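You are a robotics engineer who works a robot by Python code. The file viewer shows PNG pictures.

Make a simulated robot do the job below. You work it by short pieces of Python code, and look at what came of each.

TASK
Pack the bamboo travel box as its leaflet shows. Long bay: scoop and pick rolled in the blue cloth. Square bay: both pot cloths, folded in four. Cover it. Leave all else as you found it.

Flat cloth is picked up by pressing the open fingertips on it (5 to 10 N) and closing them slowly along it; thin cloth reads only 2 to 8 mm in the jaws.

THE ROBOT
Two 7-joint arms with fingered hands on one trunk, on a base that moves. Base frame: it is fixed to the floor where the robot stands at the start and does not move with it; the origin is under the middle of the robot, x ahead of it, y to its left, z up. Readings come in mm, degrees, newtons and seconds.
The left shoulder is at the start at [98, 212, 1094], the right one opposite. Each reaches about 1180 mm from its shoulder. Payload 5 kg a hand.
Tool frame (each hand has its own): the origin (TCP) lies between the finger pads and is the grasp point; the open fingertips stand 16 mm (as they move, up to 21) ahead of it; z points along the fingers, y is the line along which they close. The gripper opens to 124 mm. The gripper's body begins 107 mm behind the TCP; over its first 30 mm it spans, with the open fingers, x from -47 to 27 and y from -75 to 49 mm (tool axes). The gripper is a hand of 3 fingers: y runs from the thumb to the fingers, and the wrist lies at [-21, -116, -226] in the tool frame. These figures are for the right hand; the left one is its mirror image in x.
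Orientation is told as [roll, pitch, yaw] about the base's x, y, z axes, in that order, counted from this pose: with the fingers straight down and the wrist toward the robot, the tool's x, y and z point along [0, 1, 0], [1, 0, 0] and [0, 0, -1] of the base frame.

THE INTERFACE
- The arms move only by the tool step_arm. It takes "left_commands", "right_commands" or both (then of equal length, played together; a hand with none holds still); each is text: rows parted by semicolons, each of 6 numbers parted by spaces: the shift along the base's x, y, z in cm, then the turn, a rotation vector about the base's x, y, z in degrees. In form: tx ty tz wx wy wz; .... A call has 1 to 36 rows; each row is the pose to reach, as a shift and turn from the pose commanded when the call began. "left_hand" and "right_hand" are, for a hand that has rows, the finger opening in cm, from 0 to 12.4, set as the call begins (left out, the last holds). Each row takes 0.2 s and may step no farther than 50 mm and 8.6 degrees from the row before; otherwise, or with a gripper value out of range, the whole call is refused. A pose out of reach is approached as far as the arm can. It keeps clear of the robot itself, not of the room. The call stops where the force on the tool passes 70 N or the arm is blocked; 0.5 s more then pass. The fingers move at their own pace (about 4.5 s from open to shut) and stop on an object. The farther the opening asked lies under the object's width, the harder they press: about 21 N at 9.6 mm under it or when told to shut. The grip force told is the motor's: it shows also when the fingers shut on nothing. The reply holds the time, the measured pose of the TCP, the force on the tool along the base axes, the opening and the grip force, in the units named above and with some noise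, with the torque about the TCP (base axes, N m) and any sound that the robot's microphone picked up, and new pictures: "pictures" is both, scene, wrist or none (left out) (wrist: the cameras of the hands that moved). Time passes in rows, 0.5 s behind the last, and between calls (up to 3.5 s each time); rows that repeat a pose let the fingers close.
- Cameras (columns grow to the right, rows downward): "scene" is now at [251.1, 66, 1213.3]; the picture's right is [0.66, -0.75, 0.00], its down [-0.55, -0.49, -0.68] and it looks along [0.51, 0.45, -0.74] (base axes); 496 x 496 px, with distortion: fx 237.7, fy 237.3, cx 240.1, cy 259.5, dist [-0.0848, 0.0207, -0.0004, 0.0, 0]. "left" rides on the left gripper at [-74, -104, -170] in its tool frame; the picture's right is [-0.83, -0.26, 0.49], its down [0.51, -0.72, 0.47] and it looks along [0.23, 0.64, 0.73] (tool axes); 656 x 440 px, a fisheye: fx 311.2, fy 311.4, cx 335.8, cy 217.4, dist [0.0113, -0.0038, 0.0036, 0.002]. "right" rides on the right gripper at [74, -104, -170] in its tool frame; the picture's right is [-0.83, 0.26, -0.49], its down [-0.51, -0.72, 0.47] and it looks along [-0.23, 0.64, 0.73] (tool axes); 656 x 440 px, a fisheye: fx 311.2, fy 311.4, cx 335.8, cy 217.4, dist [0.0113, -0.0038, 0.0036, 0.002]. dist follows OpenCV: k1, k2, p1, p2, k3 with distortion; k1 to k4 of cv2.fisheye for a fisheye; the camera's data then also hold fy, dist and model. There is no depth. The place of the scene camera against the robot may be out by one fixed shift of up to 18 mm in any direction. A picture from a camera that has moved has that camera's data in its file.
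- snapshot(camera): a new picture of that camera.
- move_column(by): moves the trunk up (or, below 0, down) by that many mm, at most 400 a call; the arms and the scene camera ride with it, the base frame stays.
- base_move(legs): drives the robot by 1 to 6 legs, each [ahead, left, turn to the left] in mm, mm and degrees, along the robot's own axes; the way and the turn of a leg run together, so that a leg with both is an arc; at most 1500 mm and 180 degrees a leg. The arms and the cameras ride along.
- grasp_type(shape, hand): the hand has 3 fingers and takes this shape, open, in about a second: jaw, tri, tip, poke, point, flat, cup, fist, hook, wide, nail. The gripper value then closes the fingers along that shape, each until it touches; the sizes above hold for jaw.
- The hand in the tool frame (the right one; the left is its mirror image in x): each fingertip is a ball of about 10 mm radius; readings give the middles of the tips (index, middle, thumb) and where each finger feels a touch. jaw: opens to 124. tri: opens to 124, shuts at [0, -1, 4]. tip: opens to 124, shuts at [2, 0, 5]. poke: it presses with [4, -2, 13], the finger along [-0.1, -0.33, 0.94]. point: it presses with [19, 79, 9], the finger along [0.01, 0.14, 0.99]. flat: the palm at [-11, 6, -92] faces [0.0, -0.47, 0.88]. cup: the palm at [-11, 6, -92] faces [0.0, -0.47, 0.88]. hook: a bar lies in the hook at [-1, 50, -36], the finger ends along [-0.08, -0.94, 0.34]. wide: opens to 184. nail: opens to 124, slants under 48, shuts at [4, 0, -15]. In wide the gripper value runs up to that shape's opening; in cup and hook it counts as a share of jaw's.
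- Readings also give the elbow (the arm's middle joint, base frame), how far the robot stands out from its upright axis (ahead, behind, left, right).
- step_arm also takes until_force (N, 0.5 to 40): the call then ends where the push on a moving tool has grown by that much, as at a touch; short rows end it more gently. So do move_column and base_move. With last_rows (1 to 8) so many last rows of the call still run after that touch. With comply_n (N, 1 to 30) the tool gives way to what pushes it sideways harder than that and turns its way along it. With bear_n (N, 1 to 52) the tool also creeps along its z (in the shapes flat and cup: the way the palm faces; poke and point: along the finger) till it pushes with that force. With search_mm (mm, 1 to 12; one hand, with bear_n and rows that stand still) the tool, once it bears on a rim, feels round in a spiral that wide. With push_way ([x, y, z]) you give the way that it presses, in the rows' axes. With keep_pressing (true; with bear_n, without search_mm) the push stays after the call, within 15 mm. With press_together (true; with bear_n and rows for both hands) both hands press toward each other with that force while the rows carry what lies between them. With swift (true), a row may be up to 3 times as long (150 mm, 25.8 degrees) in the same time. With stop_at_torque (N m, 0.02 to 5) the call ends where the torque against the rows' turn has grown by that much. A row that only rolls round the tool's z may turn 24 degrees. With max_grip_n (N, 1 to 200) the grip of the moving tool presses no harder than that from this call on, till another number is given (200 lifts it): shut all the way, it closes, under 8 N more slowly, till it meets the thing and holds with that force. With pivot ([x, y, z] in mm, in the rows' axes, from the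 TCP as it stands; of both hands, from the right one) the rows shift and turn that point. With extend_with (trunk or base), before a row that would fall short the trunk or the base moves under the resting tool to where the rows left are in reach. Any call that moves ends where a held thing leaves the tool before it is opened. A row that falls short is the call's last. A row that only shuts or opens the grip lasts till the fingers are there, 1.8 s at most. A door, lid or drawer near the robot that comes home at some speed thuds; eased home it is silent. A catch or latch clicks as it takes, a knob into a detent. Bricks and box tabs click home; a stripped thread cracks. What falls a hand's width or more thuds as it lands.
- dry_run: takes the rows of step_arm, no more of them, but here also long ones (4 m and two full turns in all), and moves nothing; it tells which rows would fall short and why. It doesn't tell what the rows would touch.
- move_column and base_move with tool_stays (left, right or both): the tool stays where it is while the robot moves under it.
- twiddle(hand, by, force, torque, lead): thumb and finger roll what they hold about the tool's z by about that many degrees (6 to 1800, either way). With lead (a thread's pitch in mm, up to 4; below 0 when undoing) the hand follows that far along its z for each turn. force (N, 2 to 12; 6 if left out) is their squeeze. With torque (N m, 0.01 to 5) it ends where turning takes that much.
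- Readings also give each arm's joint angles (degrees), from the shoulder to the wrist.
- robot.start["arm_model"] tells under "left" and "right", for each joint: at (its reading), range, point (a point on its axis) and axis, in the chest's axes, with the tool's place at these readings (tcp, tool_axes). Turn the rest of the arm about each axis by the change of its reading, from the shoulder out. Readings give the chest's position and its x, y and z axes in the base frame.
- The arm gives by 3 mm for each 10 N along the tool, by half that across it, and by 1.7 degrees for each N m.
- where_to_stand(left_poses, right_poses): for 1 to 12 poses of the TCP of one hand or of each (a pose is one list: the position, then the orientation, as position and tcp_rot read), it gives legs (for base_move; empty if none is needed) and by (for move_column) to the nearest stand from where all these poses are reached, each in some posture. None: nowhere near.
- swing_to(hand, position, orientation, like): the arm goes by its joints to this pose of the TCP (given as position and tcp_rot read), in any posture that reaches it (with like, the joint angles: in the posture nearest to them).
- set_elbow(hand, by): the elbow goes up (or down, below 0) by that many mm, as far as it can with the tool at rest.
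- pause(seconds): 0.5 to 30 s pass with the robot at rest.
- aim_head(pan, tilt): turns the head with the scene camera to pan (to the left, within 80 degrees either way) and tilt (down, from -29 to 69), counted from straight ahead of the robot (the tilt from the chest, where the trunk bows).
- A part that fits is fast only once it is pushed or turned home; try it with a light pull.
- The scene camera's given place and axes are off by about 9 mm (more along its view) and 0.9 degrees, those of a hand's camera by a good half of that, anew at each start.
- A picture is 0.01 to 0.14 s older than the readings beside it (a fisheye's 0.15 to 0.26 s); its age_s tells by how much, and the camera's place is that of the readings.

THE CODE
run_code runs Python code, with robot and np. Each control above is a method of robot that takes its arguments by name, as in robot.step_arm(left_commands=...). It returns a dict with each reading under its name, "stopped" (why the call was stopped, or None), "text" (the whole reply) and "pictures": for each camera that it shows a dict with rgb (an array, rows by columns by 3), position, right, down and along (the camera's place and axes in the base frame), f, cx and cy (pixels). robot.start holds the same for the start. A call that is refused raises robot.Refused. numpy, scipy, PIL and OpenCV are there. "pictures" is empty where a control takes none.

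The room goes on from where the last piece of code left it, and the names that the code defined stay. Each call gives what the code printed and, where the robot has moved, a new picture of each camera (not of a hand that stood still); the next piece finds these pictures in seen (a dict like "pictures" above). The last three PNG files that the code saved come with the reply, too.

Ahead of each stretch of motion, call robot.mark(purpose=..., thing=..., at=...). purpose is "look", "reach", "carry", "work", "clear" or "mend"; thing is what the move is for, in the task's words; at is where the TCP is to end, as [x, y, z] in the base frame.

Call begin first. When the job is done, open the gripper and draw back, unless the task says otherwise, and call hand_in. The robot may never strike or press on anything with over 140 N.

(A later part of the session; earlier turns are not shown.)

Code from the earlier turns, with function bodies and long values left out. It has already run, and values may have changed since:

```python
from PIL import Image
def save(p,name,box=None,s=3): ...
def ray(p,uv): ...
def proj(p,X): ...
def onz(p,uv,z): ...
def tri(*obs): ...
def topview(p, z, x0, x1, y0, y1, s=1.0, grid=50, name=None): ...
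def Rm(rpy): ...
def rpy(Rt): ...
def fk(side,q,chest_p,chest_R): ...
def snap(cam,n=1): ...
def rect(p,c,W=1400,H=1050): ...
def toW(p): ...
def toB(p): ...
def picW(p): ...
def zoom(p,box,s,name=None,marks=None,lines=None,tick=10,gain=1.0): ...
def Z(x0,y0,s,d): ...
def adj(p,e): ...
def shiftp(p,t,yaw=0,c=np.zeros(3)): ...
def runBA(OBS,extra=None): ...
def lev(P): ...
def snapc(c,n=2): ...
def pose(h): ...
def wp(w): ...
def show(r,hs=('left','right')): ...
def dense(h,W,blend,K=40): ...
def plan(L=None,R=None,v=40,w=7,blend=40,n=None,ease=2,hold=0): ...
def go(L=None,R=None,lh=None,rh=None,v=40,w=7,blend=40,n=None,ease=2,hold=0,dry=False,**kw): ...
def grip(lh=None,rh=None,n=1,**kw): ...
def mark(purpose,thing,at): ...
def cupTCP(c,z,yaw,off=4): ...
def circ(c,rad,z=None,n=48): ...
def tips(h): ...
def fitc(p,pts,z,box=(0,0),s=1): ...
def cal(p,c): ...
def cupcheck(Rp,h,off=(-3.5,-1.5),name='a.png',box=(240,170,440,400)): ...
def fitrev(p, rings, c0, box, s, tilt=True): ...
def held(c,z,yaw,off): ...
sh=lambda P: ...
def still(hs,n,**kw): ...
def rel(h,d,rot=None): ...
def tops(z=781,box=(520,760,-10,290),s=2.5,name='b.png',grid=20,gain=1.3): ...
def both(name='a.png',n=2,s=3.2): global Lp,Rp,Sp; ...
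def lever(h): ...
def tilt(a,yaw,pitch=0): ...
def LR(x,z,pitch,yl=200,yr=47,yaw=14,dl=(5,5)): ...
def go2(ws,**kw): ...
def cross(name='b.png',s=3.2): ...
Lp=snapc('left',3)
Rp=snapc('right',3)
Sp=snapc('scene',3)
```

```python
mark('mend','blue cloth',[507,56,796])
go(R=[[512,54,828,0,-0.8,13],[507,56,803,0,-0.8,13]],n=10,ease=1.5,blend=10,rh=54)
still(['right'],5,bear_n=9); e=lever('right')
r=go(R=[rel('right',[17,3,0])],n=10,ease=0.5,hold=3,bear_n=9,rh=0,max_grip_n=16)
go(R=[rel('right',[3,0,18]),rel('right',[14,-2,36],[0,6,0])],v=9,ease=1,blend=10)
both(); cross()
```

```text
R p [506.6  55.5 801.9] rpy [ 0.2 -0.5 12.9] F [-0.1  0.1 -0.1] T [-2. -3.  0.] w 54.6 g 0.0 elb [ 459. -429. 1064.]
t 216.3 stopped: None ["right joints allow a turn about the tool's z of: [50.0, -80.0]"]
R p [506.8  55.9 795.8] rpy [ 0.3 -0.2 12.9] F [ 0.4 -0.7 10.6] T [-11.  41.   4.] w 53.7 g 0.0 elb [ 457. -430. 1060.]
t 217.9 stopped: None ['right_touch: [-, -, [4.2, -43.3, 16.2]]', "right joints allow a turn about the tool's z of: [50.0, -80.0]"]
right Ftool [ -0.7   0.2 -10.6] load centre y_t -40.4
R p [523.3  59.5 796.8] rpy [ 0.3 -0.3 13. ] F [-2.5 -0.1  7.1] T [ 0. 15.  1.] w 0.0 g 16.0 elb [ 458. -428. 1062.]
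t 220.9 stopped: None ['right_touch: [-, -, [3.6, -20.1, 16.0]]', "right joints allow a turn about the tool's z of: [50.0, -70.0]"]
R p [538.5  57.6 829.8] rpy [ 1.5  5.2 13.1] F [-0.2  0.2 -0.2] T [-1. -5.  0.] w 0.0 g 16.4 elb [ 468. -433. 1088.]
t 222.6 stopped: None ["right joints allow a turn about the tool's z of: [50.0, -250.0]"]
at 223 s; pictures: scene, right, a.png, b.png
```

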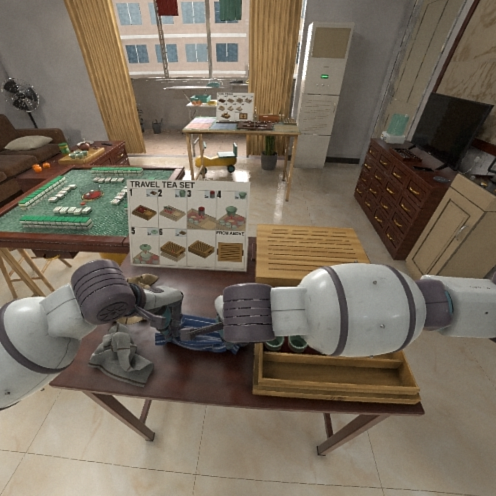

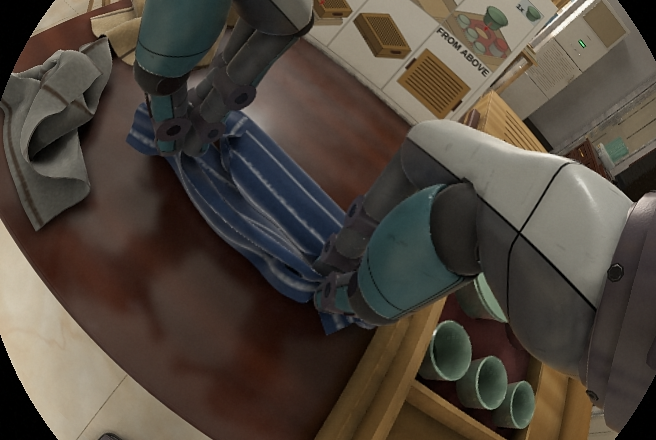

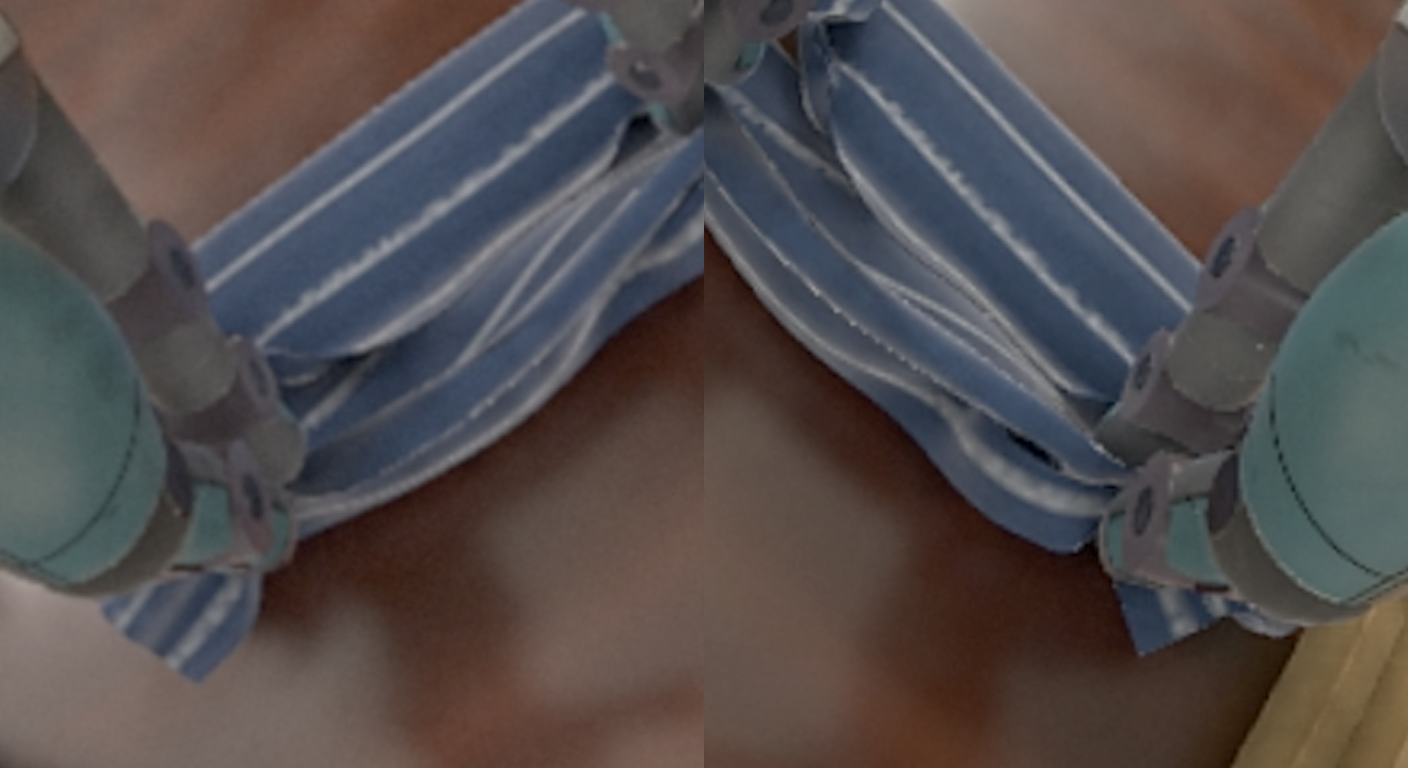

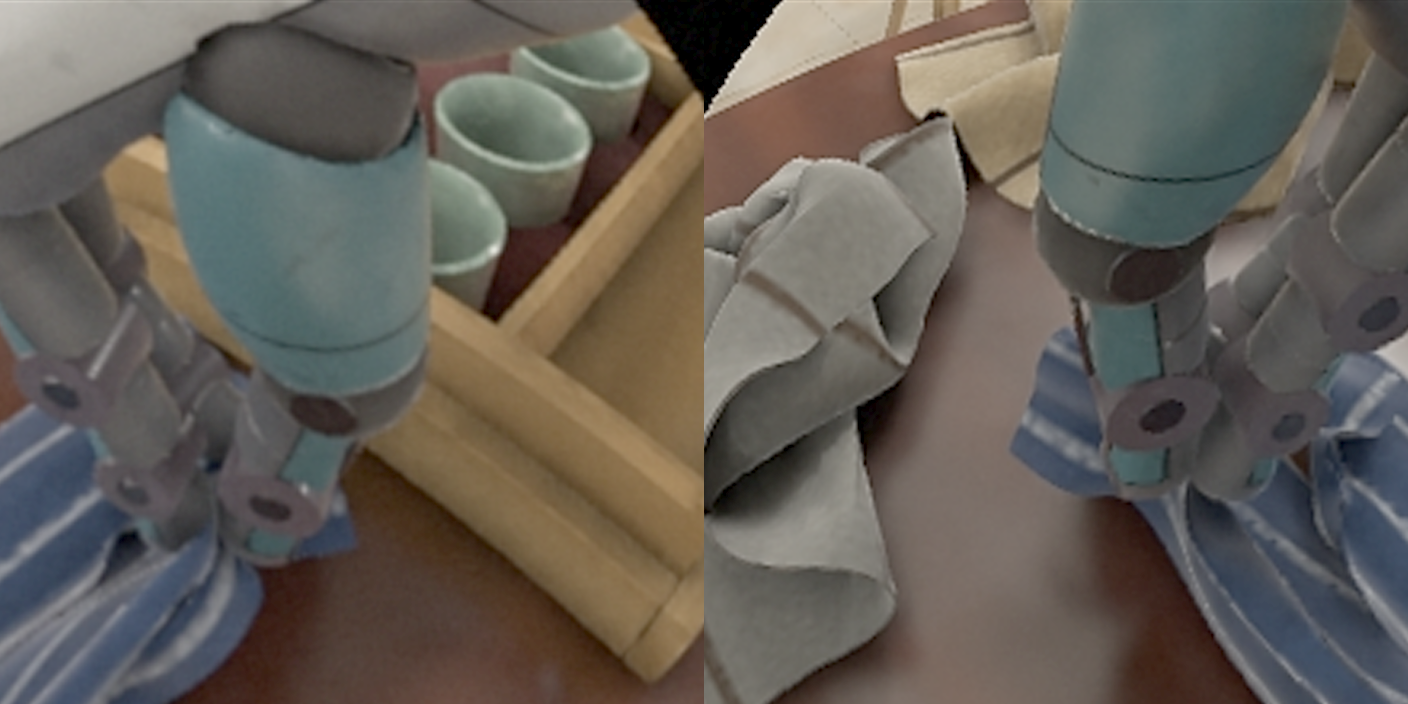

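```python
print(pose('left'),pose('right'))
both()
```

```text
(array([543.3, 200.9, 838.8]), array([[ 0.2,  1. , -0.1],
       [ 1. , -0.2, -0. ],
       [-0. , -0.1, -1. ]])) (array([538.5,  57.6, 829.8]), array([[-0.2,  1. , -0.1],
       [ 1. ,  0.2,  0. ],
       [ 0. , -0.1, -1. ]]))
at 223 s; pictures: a.png
```

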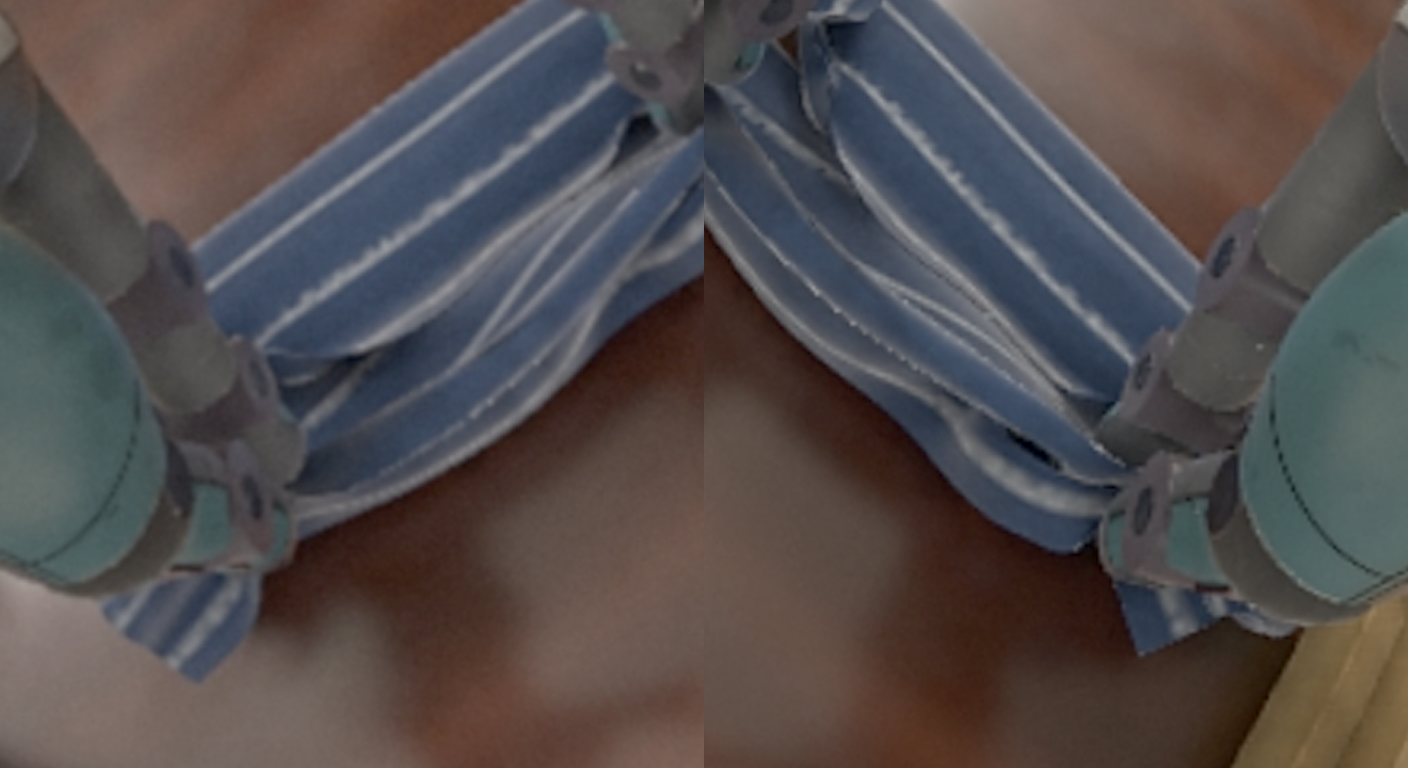

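```python
cross()
Image.fromarray(zoom(Sp,(0,0,496,496),2.2,gain=1.3,tick=0)).save('a.png')
Image.fromarray(np.hstack([zoom(Lp,(0,0,656,440),1.3,gain=1.4,tick=0),zoom(Rp,(0,0,656,440),1.3,gain=1.4,tick=0)])).save('c.png')
```

```text
at 223 s; pictures: b.png, a.png, c.png
```

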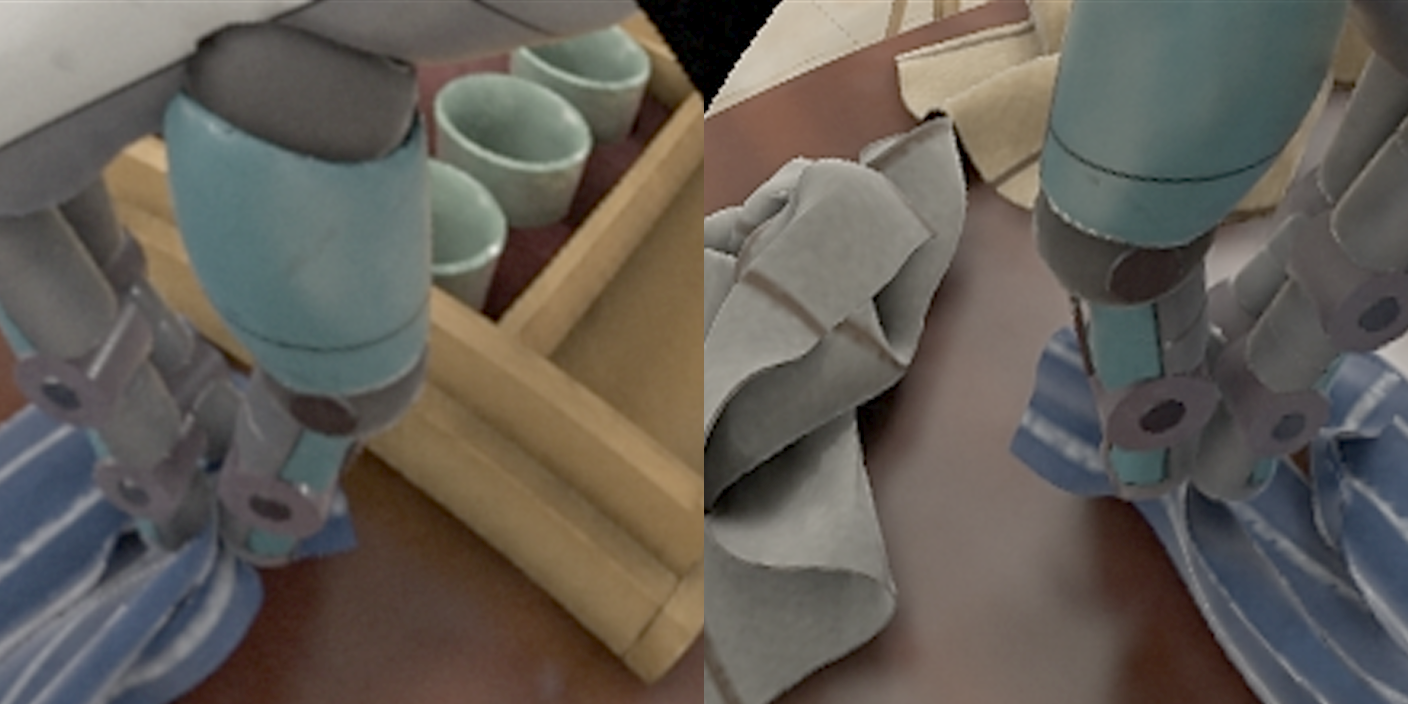

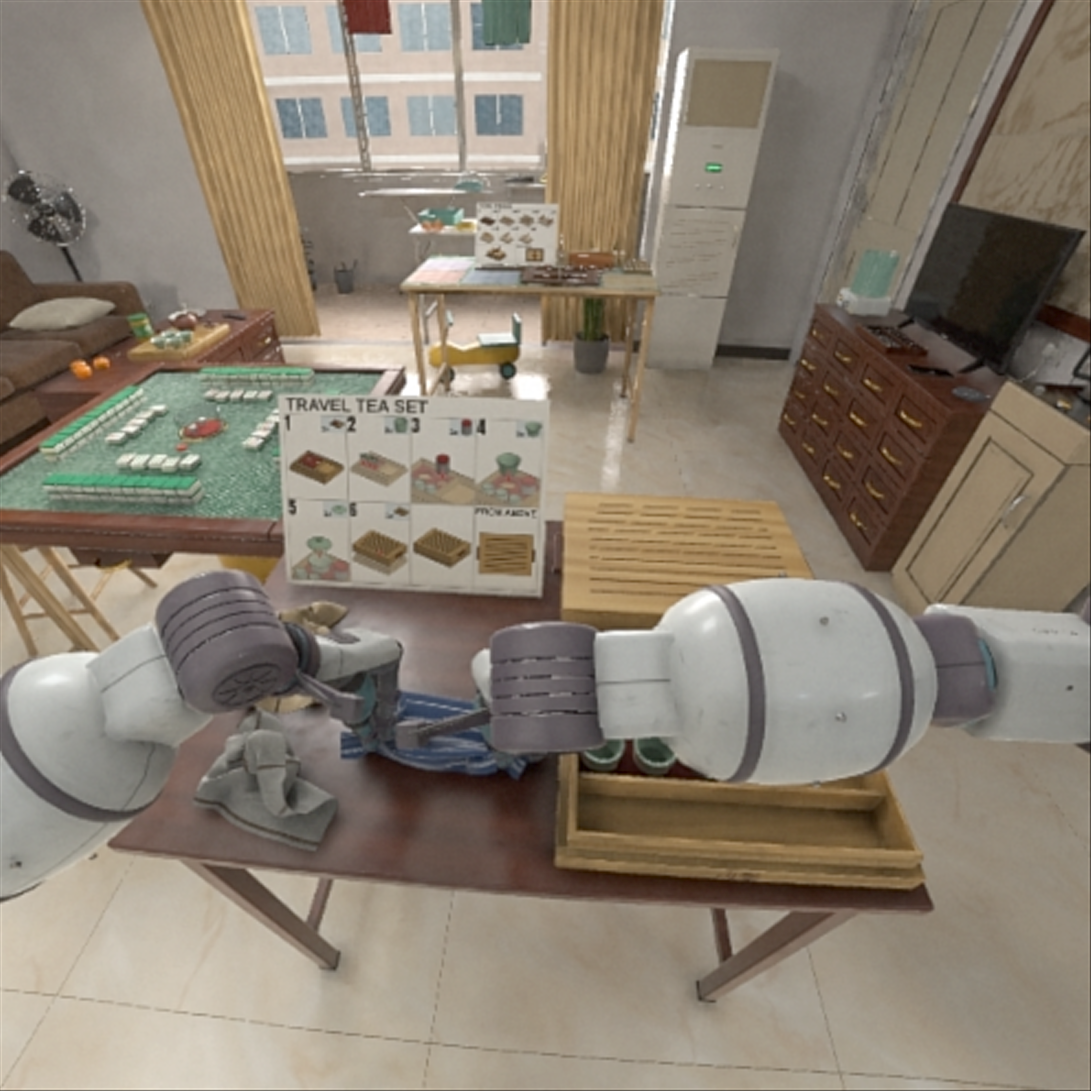

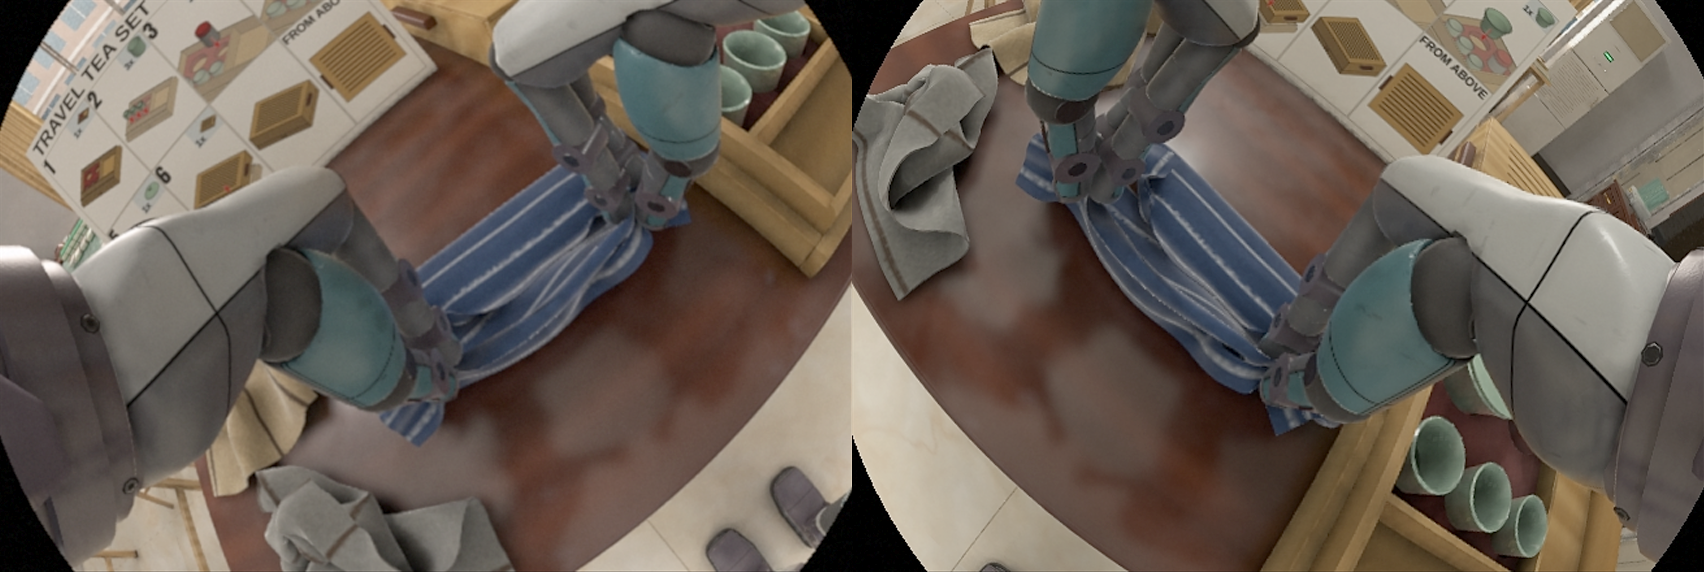

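```python
mark('work','roll scoop and pick in the blue cloth',[634,58,818])
r=go(L=[[590,201,843,-2,8,-13],[644,201,824,-2,6,-13]],R=[[584,58,835,1.5,5,13],[634,58,819,1.5,5,13]],v=16,ease=1.5)
both(); cross()
```

```text
L p [643.7 200.6 823.7] rpy [ -1.8   6.3 -12.9] F [0.4 0.1 0. ] T [-4.  8. -2.] w 0.0 g 15.9 elb [247. 535. 936.]
R p [633.2  57.2 819.1] rpy [ 1.8  4.8 12.6] F [-0.3  0.6  0.1] T [-9. -2. -1.] w 0.0 g 16.2 elb [ 474. -427. 1098.]
t 224.7 stopped: None ["left joints allow a turn about the tool's z of: [210.0, -50.0]", "right joints allow a turn about the tool's z of: [50.0, -230.0]"]
at 225 s; pictures: scene, right, left, a.png, b.png
```

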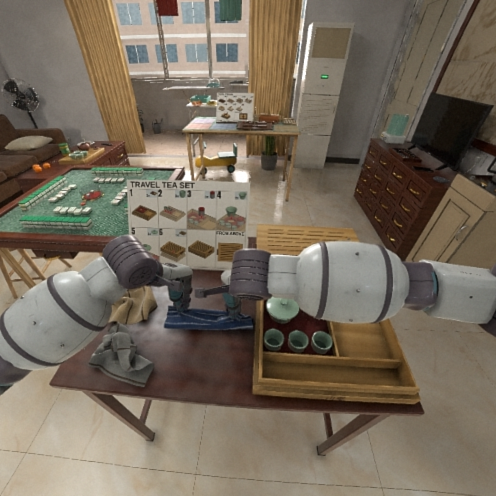

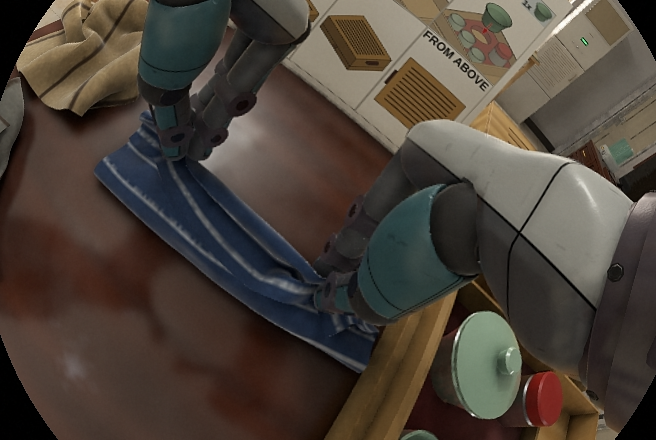

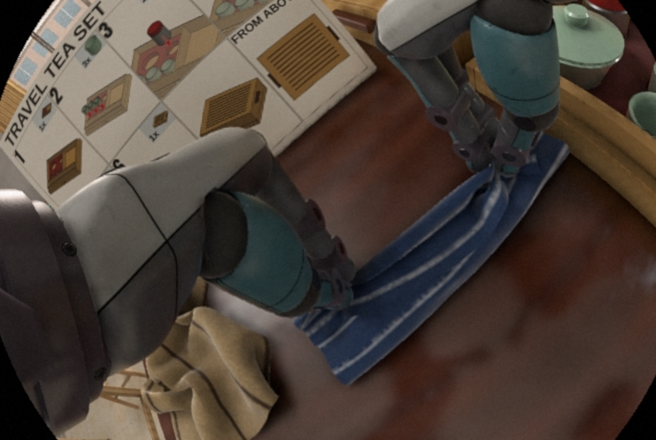

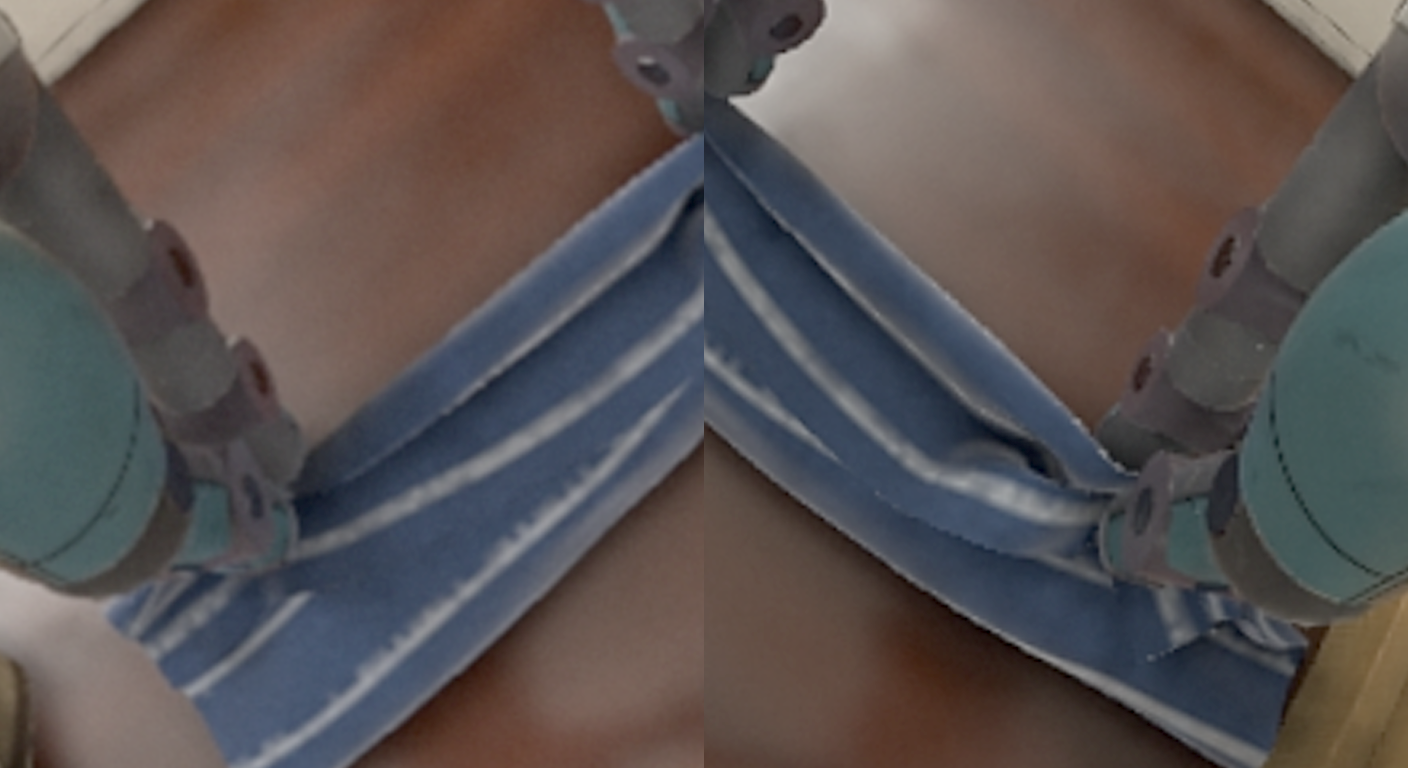

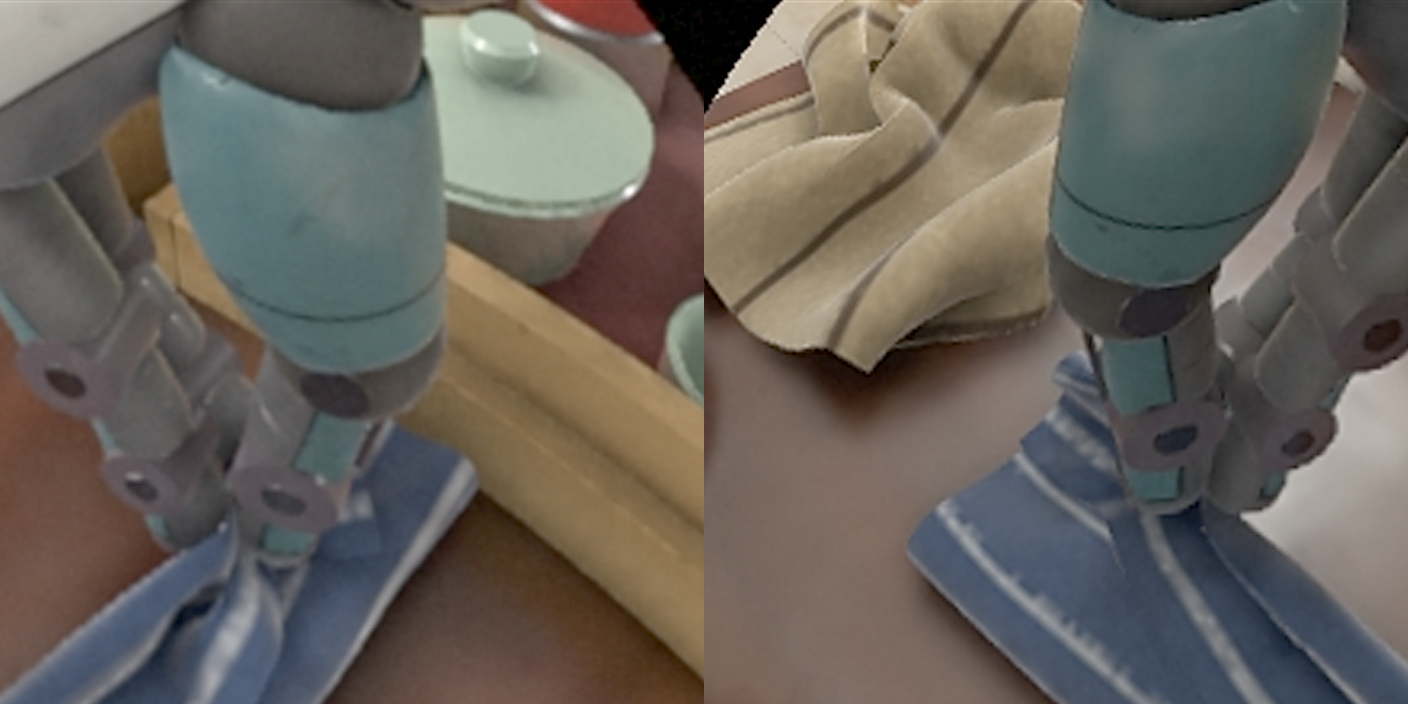

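```python
tops(795,(520,720,-20,280),2.8)
Image.fromarray(zoom(Sp,(150,280,270,345),10,gain=1.5,tick=0)).save('a.png')
```

```text
at 225 s; pictures: b.png, a.png
```

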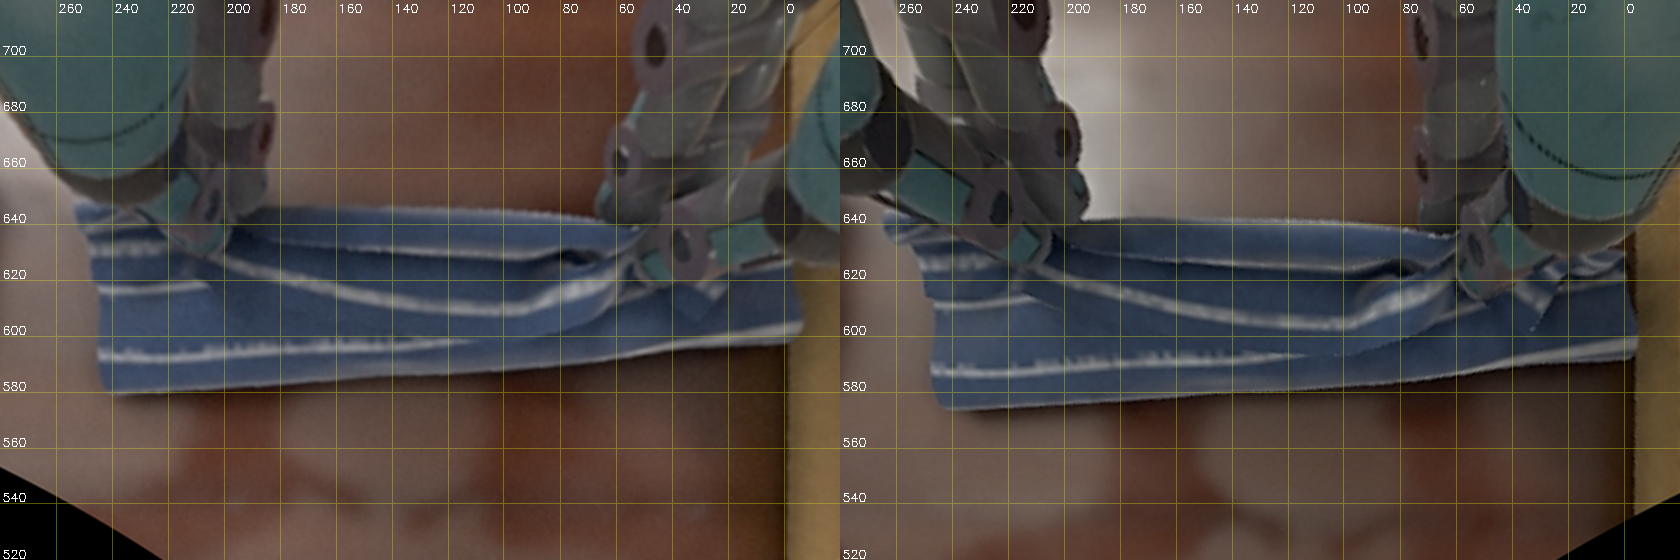

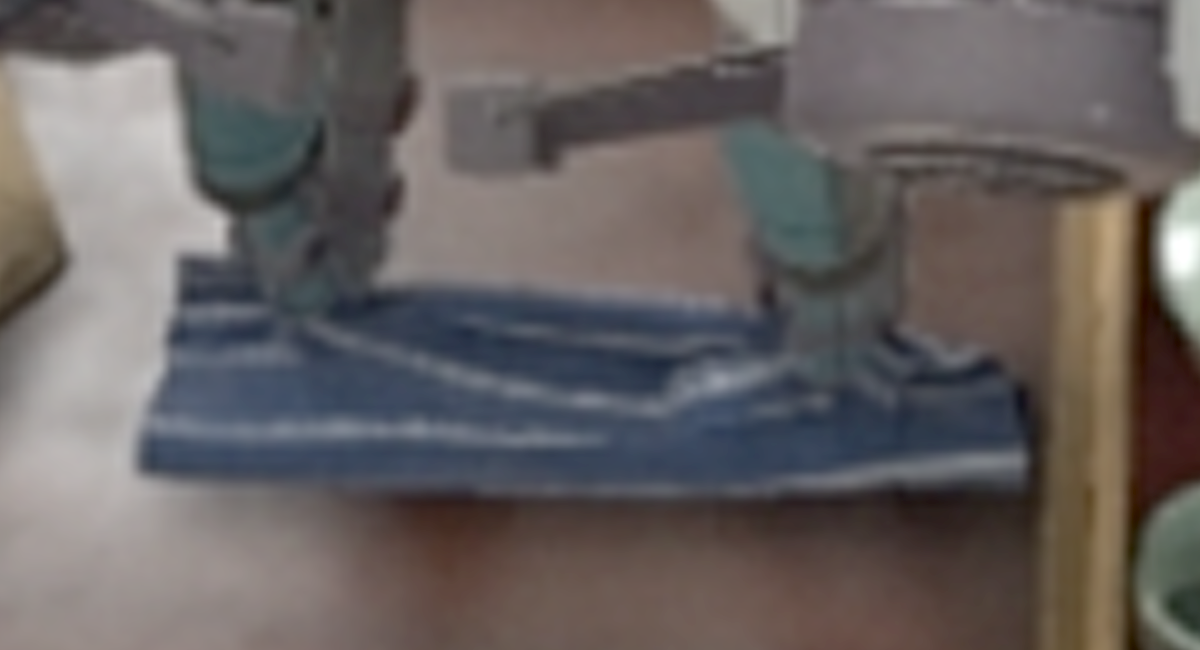

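```python
mark('work','roll scoop and pick in the blue cloth',[570,88,832])
r=go(L=[[646,201,826,-2,6,-13]],R=[[636,57,821,1.5,5,13]],n=5,lh=30,rh=30)
r=go(L=[[640,205,846,0,7,-14],[588,226,836,0,8,-15]],R=[[630,62,842,0,7,14],[570,86,836,0,8,15]],v=22,ease=1.5)
both(); tops(795,(520,720,-20,280),2.8)
print(tips('left'),tips('right'))
```

```text
L p [646.2 201.7 826. ] rpy [ -2.2   6.1 -12.9] F [ 0.2  0.1 -0.3] T [-2.  2.  0.] w 29.1 g 0.2 elb [247. 535. 937.]
R p [636.3  56.5 820.9] rpy [ 1.4  5.3 13.1] F [-0.1  0.1  0.2] T [-2. -2.  1.] w 28.9 g 0.0 elb [ 476. -425. 1101.]
t 227.0 stopped: None ["left joints allow a turn about the tool's z of: [210.0, -50.0]", "right joints allow a turn about the tool's z of: [50.0, -230.0]"]
L p [588.7 225.6 836.4] rpy [  0.    7.8 -15.2] F [ 0.5  0.1 -0.4] T [-3.  8.  0.] w 29.1 g 0.0 elb [211. 571. 959.]
R p [570.3  86.2 835.5] rpy [ 0.1  7.7 15. ] F [-0.1  0.2  0.1] T [-2. -1.  1.] w 28.9 g 0.0 elb [ 488. -398. 1098.]
t 228.7 stopped: None ["left joints allow a turn about the tool's z of: [220.0, -50.0]", "right joints allow a turn about the tool's z of: [40.0, -240.0]"]
[[609.4 211.7 828.6]
 [615.5 235.  828.1]
 [562.  232.9 835.4]] [[591.2 100.9 826.7]
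 [596.8  76.8 827.1]
 [544.6  79.5 835.6]]
at 229 s; pictures: scene, right, left, a.png, b.png
```

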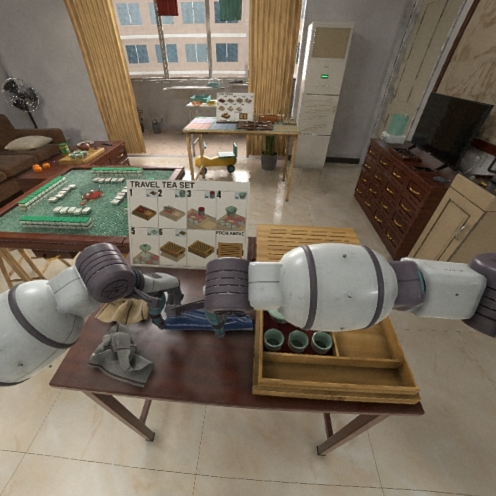

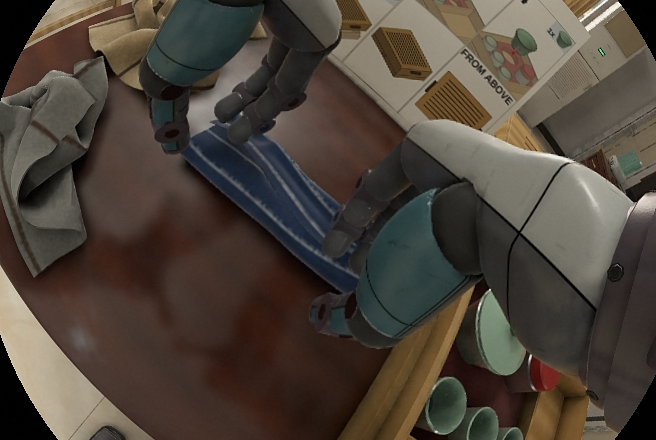

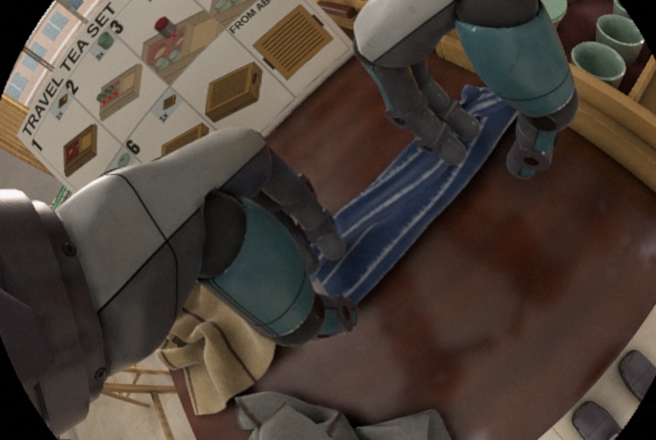

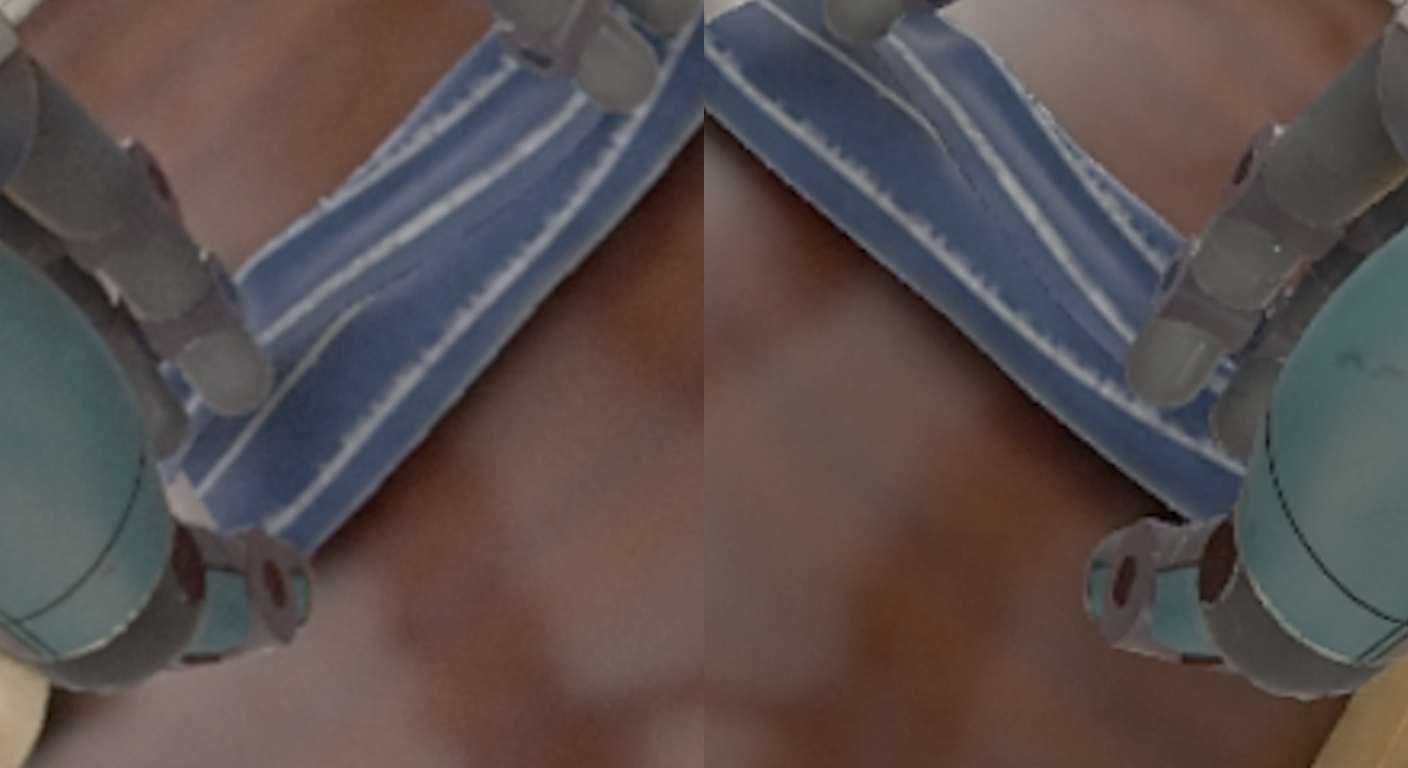

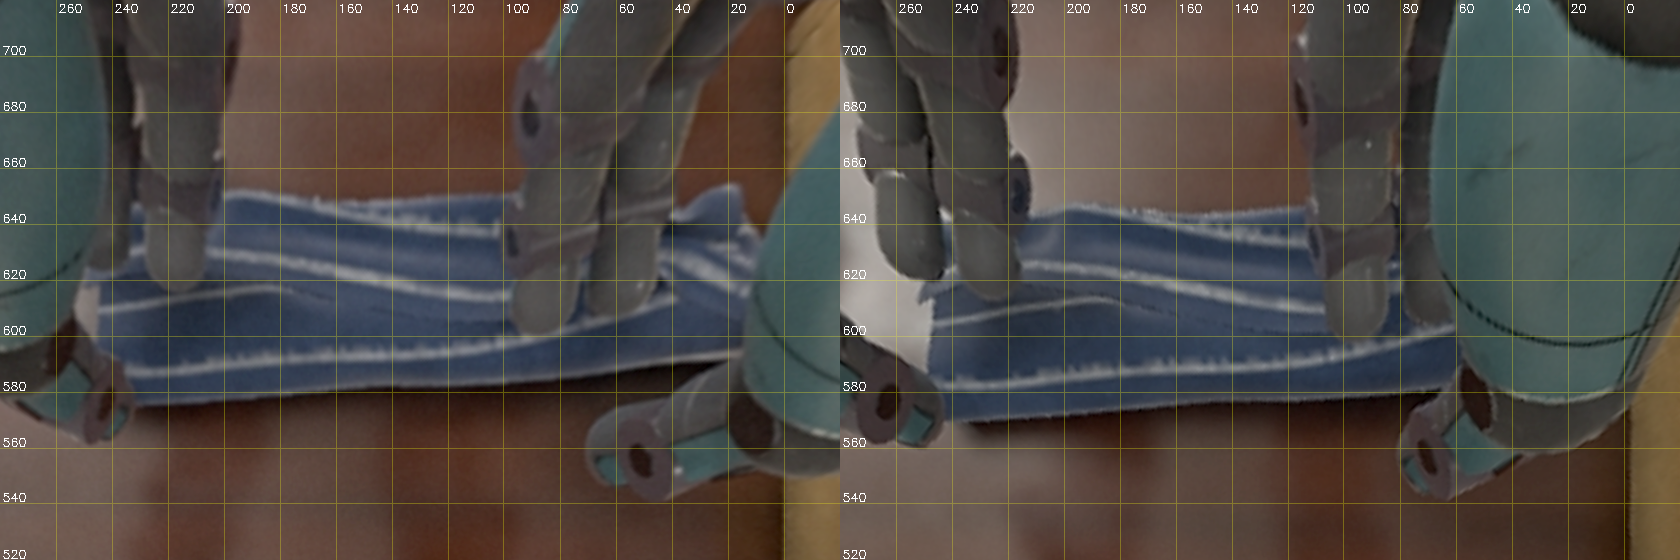

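```python
r=go(L=[[592,226,814,0,8,-15]],R=[[576,86,810,0,8,15]],n=9,ease=0.5,until_force=1.2)
both(); cross()
print(tips('left'),tips('right'))
```

```text
L p [591.7 226.1 814.9] rpy [  0.    7.9 -14.7] F [ 0.3  0.3 -0.5] T [-8.  3. -1.] w 29.1 g 0.1 elb [206. 568. 952.]
R p [576.2  86.4 810.8] rpy [-0.3  8.3 14.9] F [-0.4  0.1  1. ] T [-2. -4.  1.] w 28.9 g 0.1 elb [ 486. -395. 1089.]
t 231.3 stopped: stopped in row 9 (right hand): the force on the tool changed by as much as was asked; the commanded pose now lies on the row's line, as far along as the tool got ["left joints allow a turn about the tool's z of: [220.0, -50.0]", "right joints allow a turn about the tool's z of: [40.0, -240.0]", "stopped in row 9 (right hand): the force on the tool changed by as much as was asked; the commanded pose now lies on the row's line, as far along as the tool got"]
[[612.6 212.3 807.1]
 [618.4 235.7 806.6]
 [565.  233.2 814. ]] [[596.7 101.2 802.6]
 [602.7  76.8 802.3]
 [550.6  79.7 811.1]]
at 231 s; pictures: scene, right, left, a.png, b.png
```

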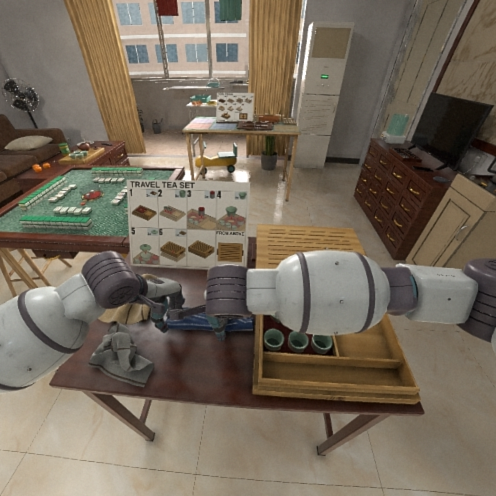

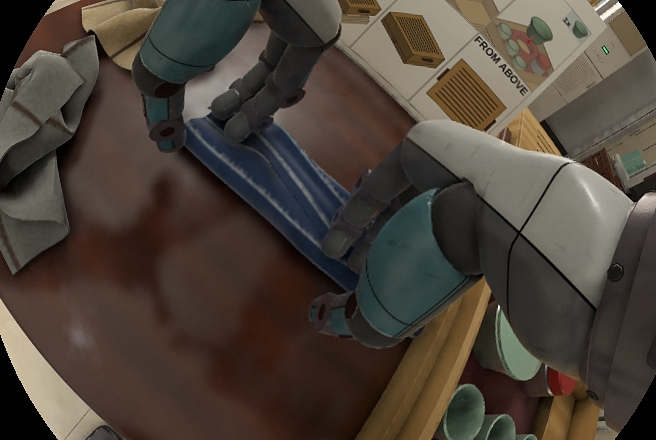

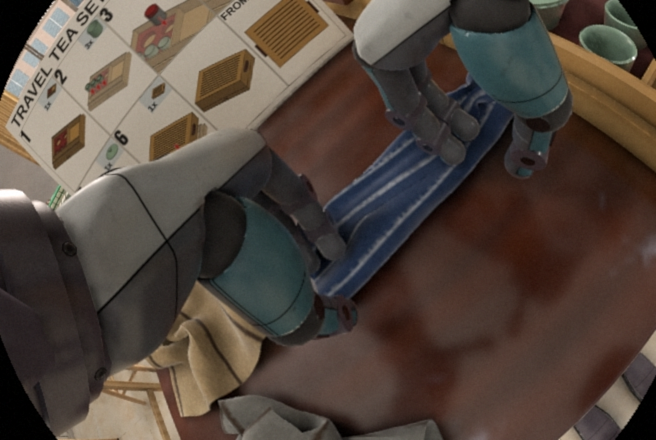

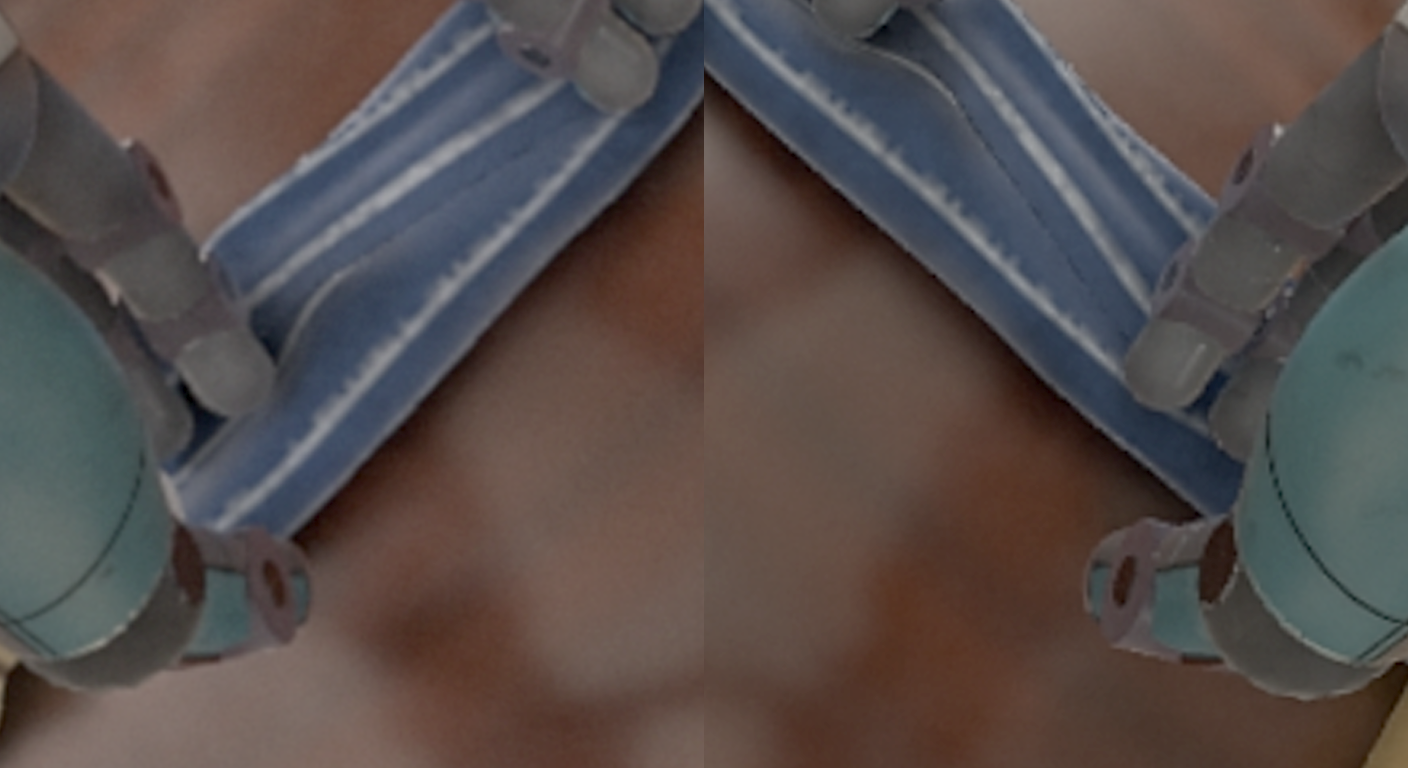

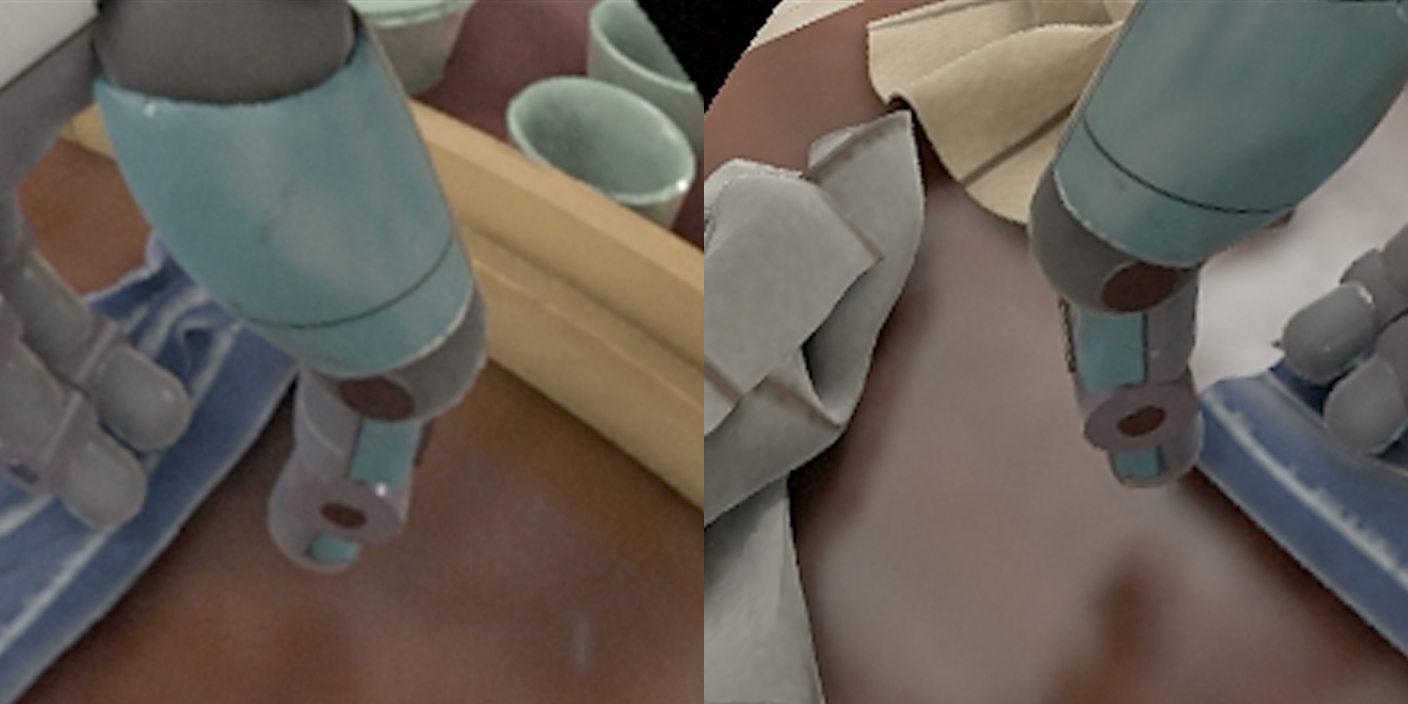

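```python
mark('work','roll scoop and pick in the blue cloth',[668,86,810])
r=go(L=[[603,226,820,0,10,-15],[622,226,819,0,14,-15],[642,226,814,0,18,-15],[670,226,813,0,20,-15]],
     R=[[588,86,816,0,10,15],[612,86,817,0,14,15],[634,86,811,0,18,15],[664,86,808,0,20,15]],v=10,blend=10,ease=1)
both(); tops(790,(540,740,-20,280),2.8)
print(tips('left'),tips('right'))
```

```text
L p [669.6 226.5 812.5] rpy [ -0.4  20.  -15.4] F [-0.   0.9 -0.9] T [-23.  -0.  -4.] w 29.1 g 0.0 elb [302. 511. 949.]
R p [663.6  85.5 807.8] rpy [ 0.4 19.9 15.5] F [ 0.2 -0.2  0.5] T [9. 3. 5.] w 28.9 g 0.1 elb [ 502. -365. 1103.]
t 233.9 stopped: None ["left joints allow a turn about the tool's z of: [190.0, -20.0]", "right joints allow a turn about the tool's z of: [20.0, -200.0]"]
[[688.2 213.  799.9]
 [694.2 236.4 799.4]
 [643.3 233.8 817.4]] [[682.   99.9 794.5]
 [688.   75.7 794.6]
 [638.6  78.8 813.5]]
at 234 s; pictures: scene, right, left, a.png, b.png
```

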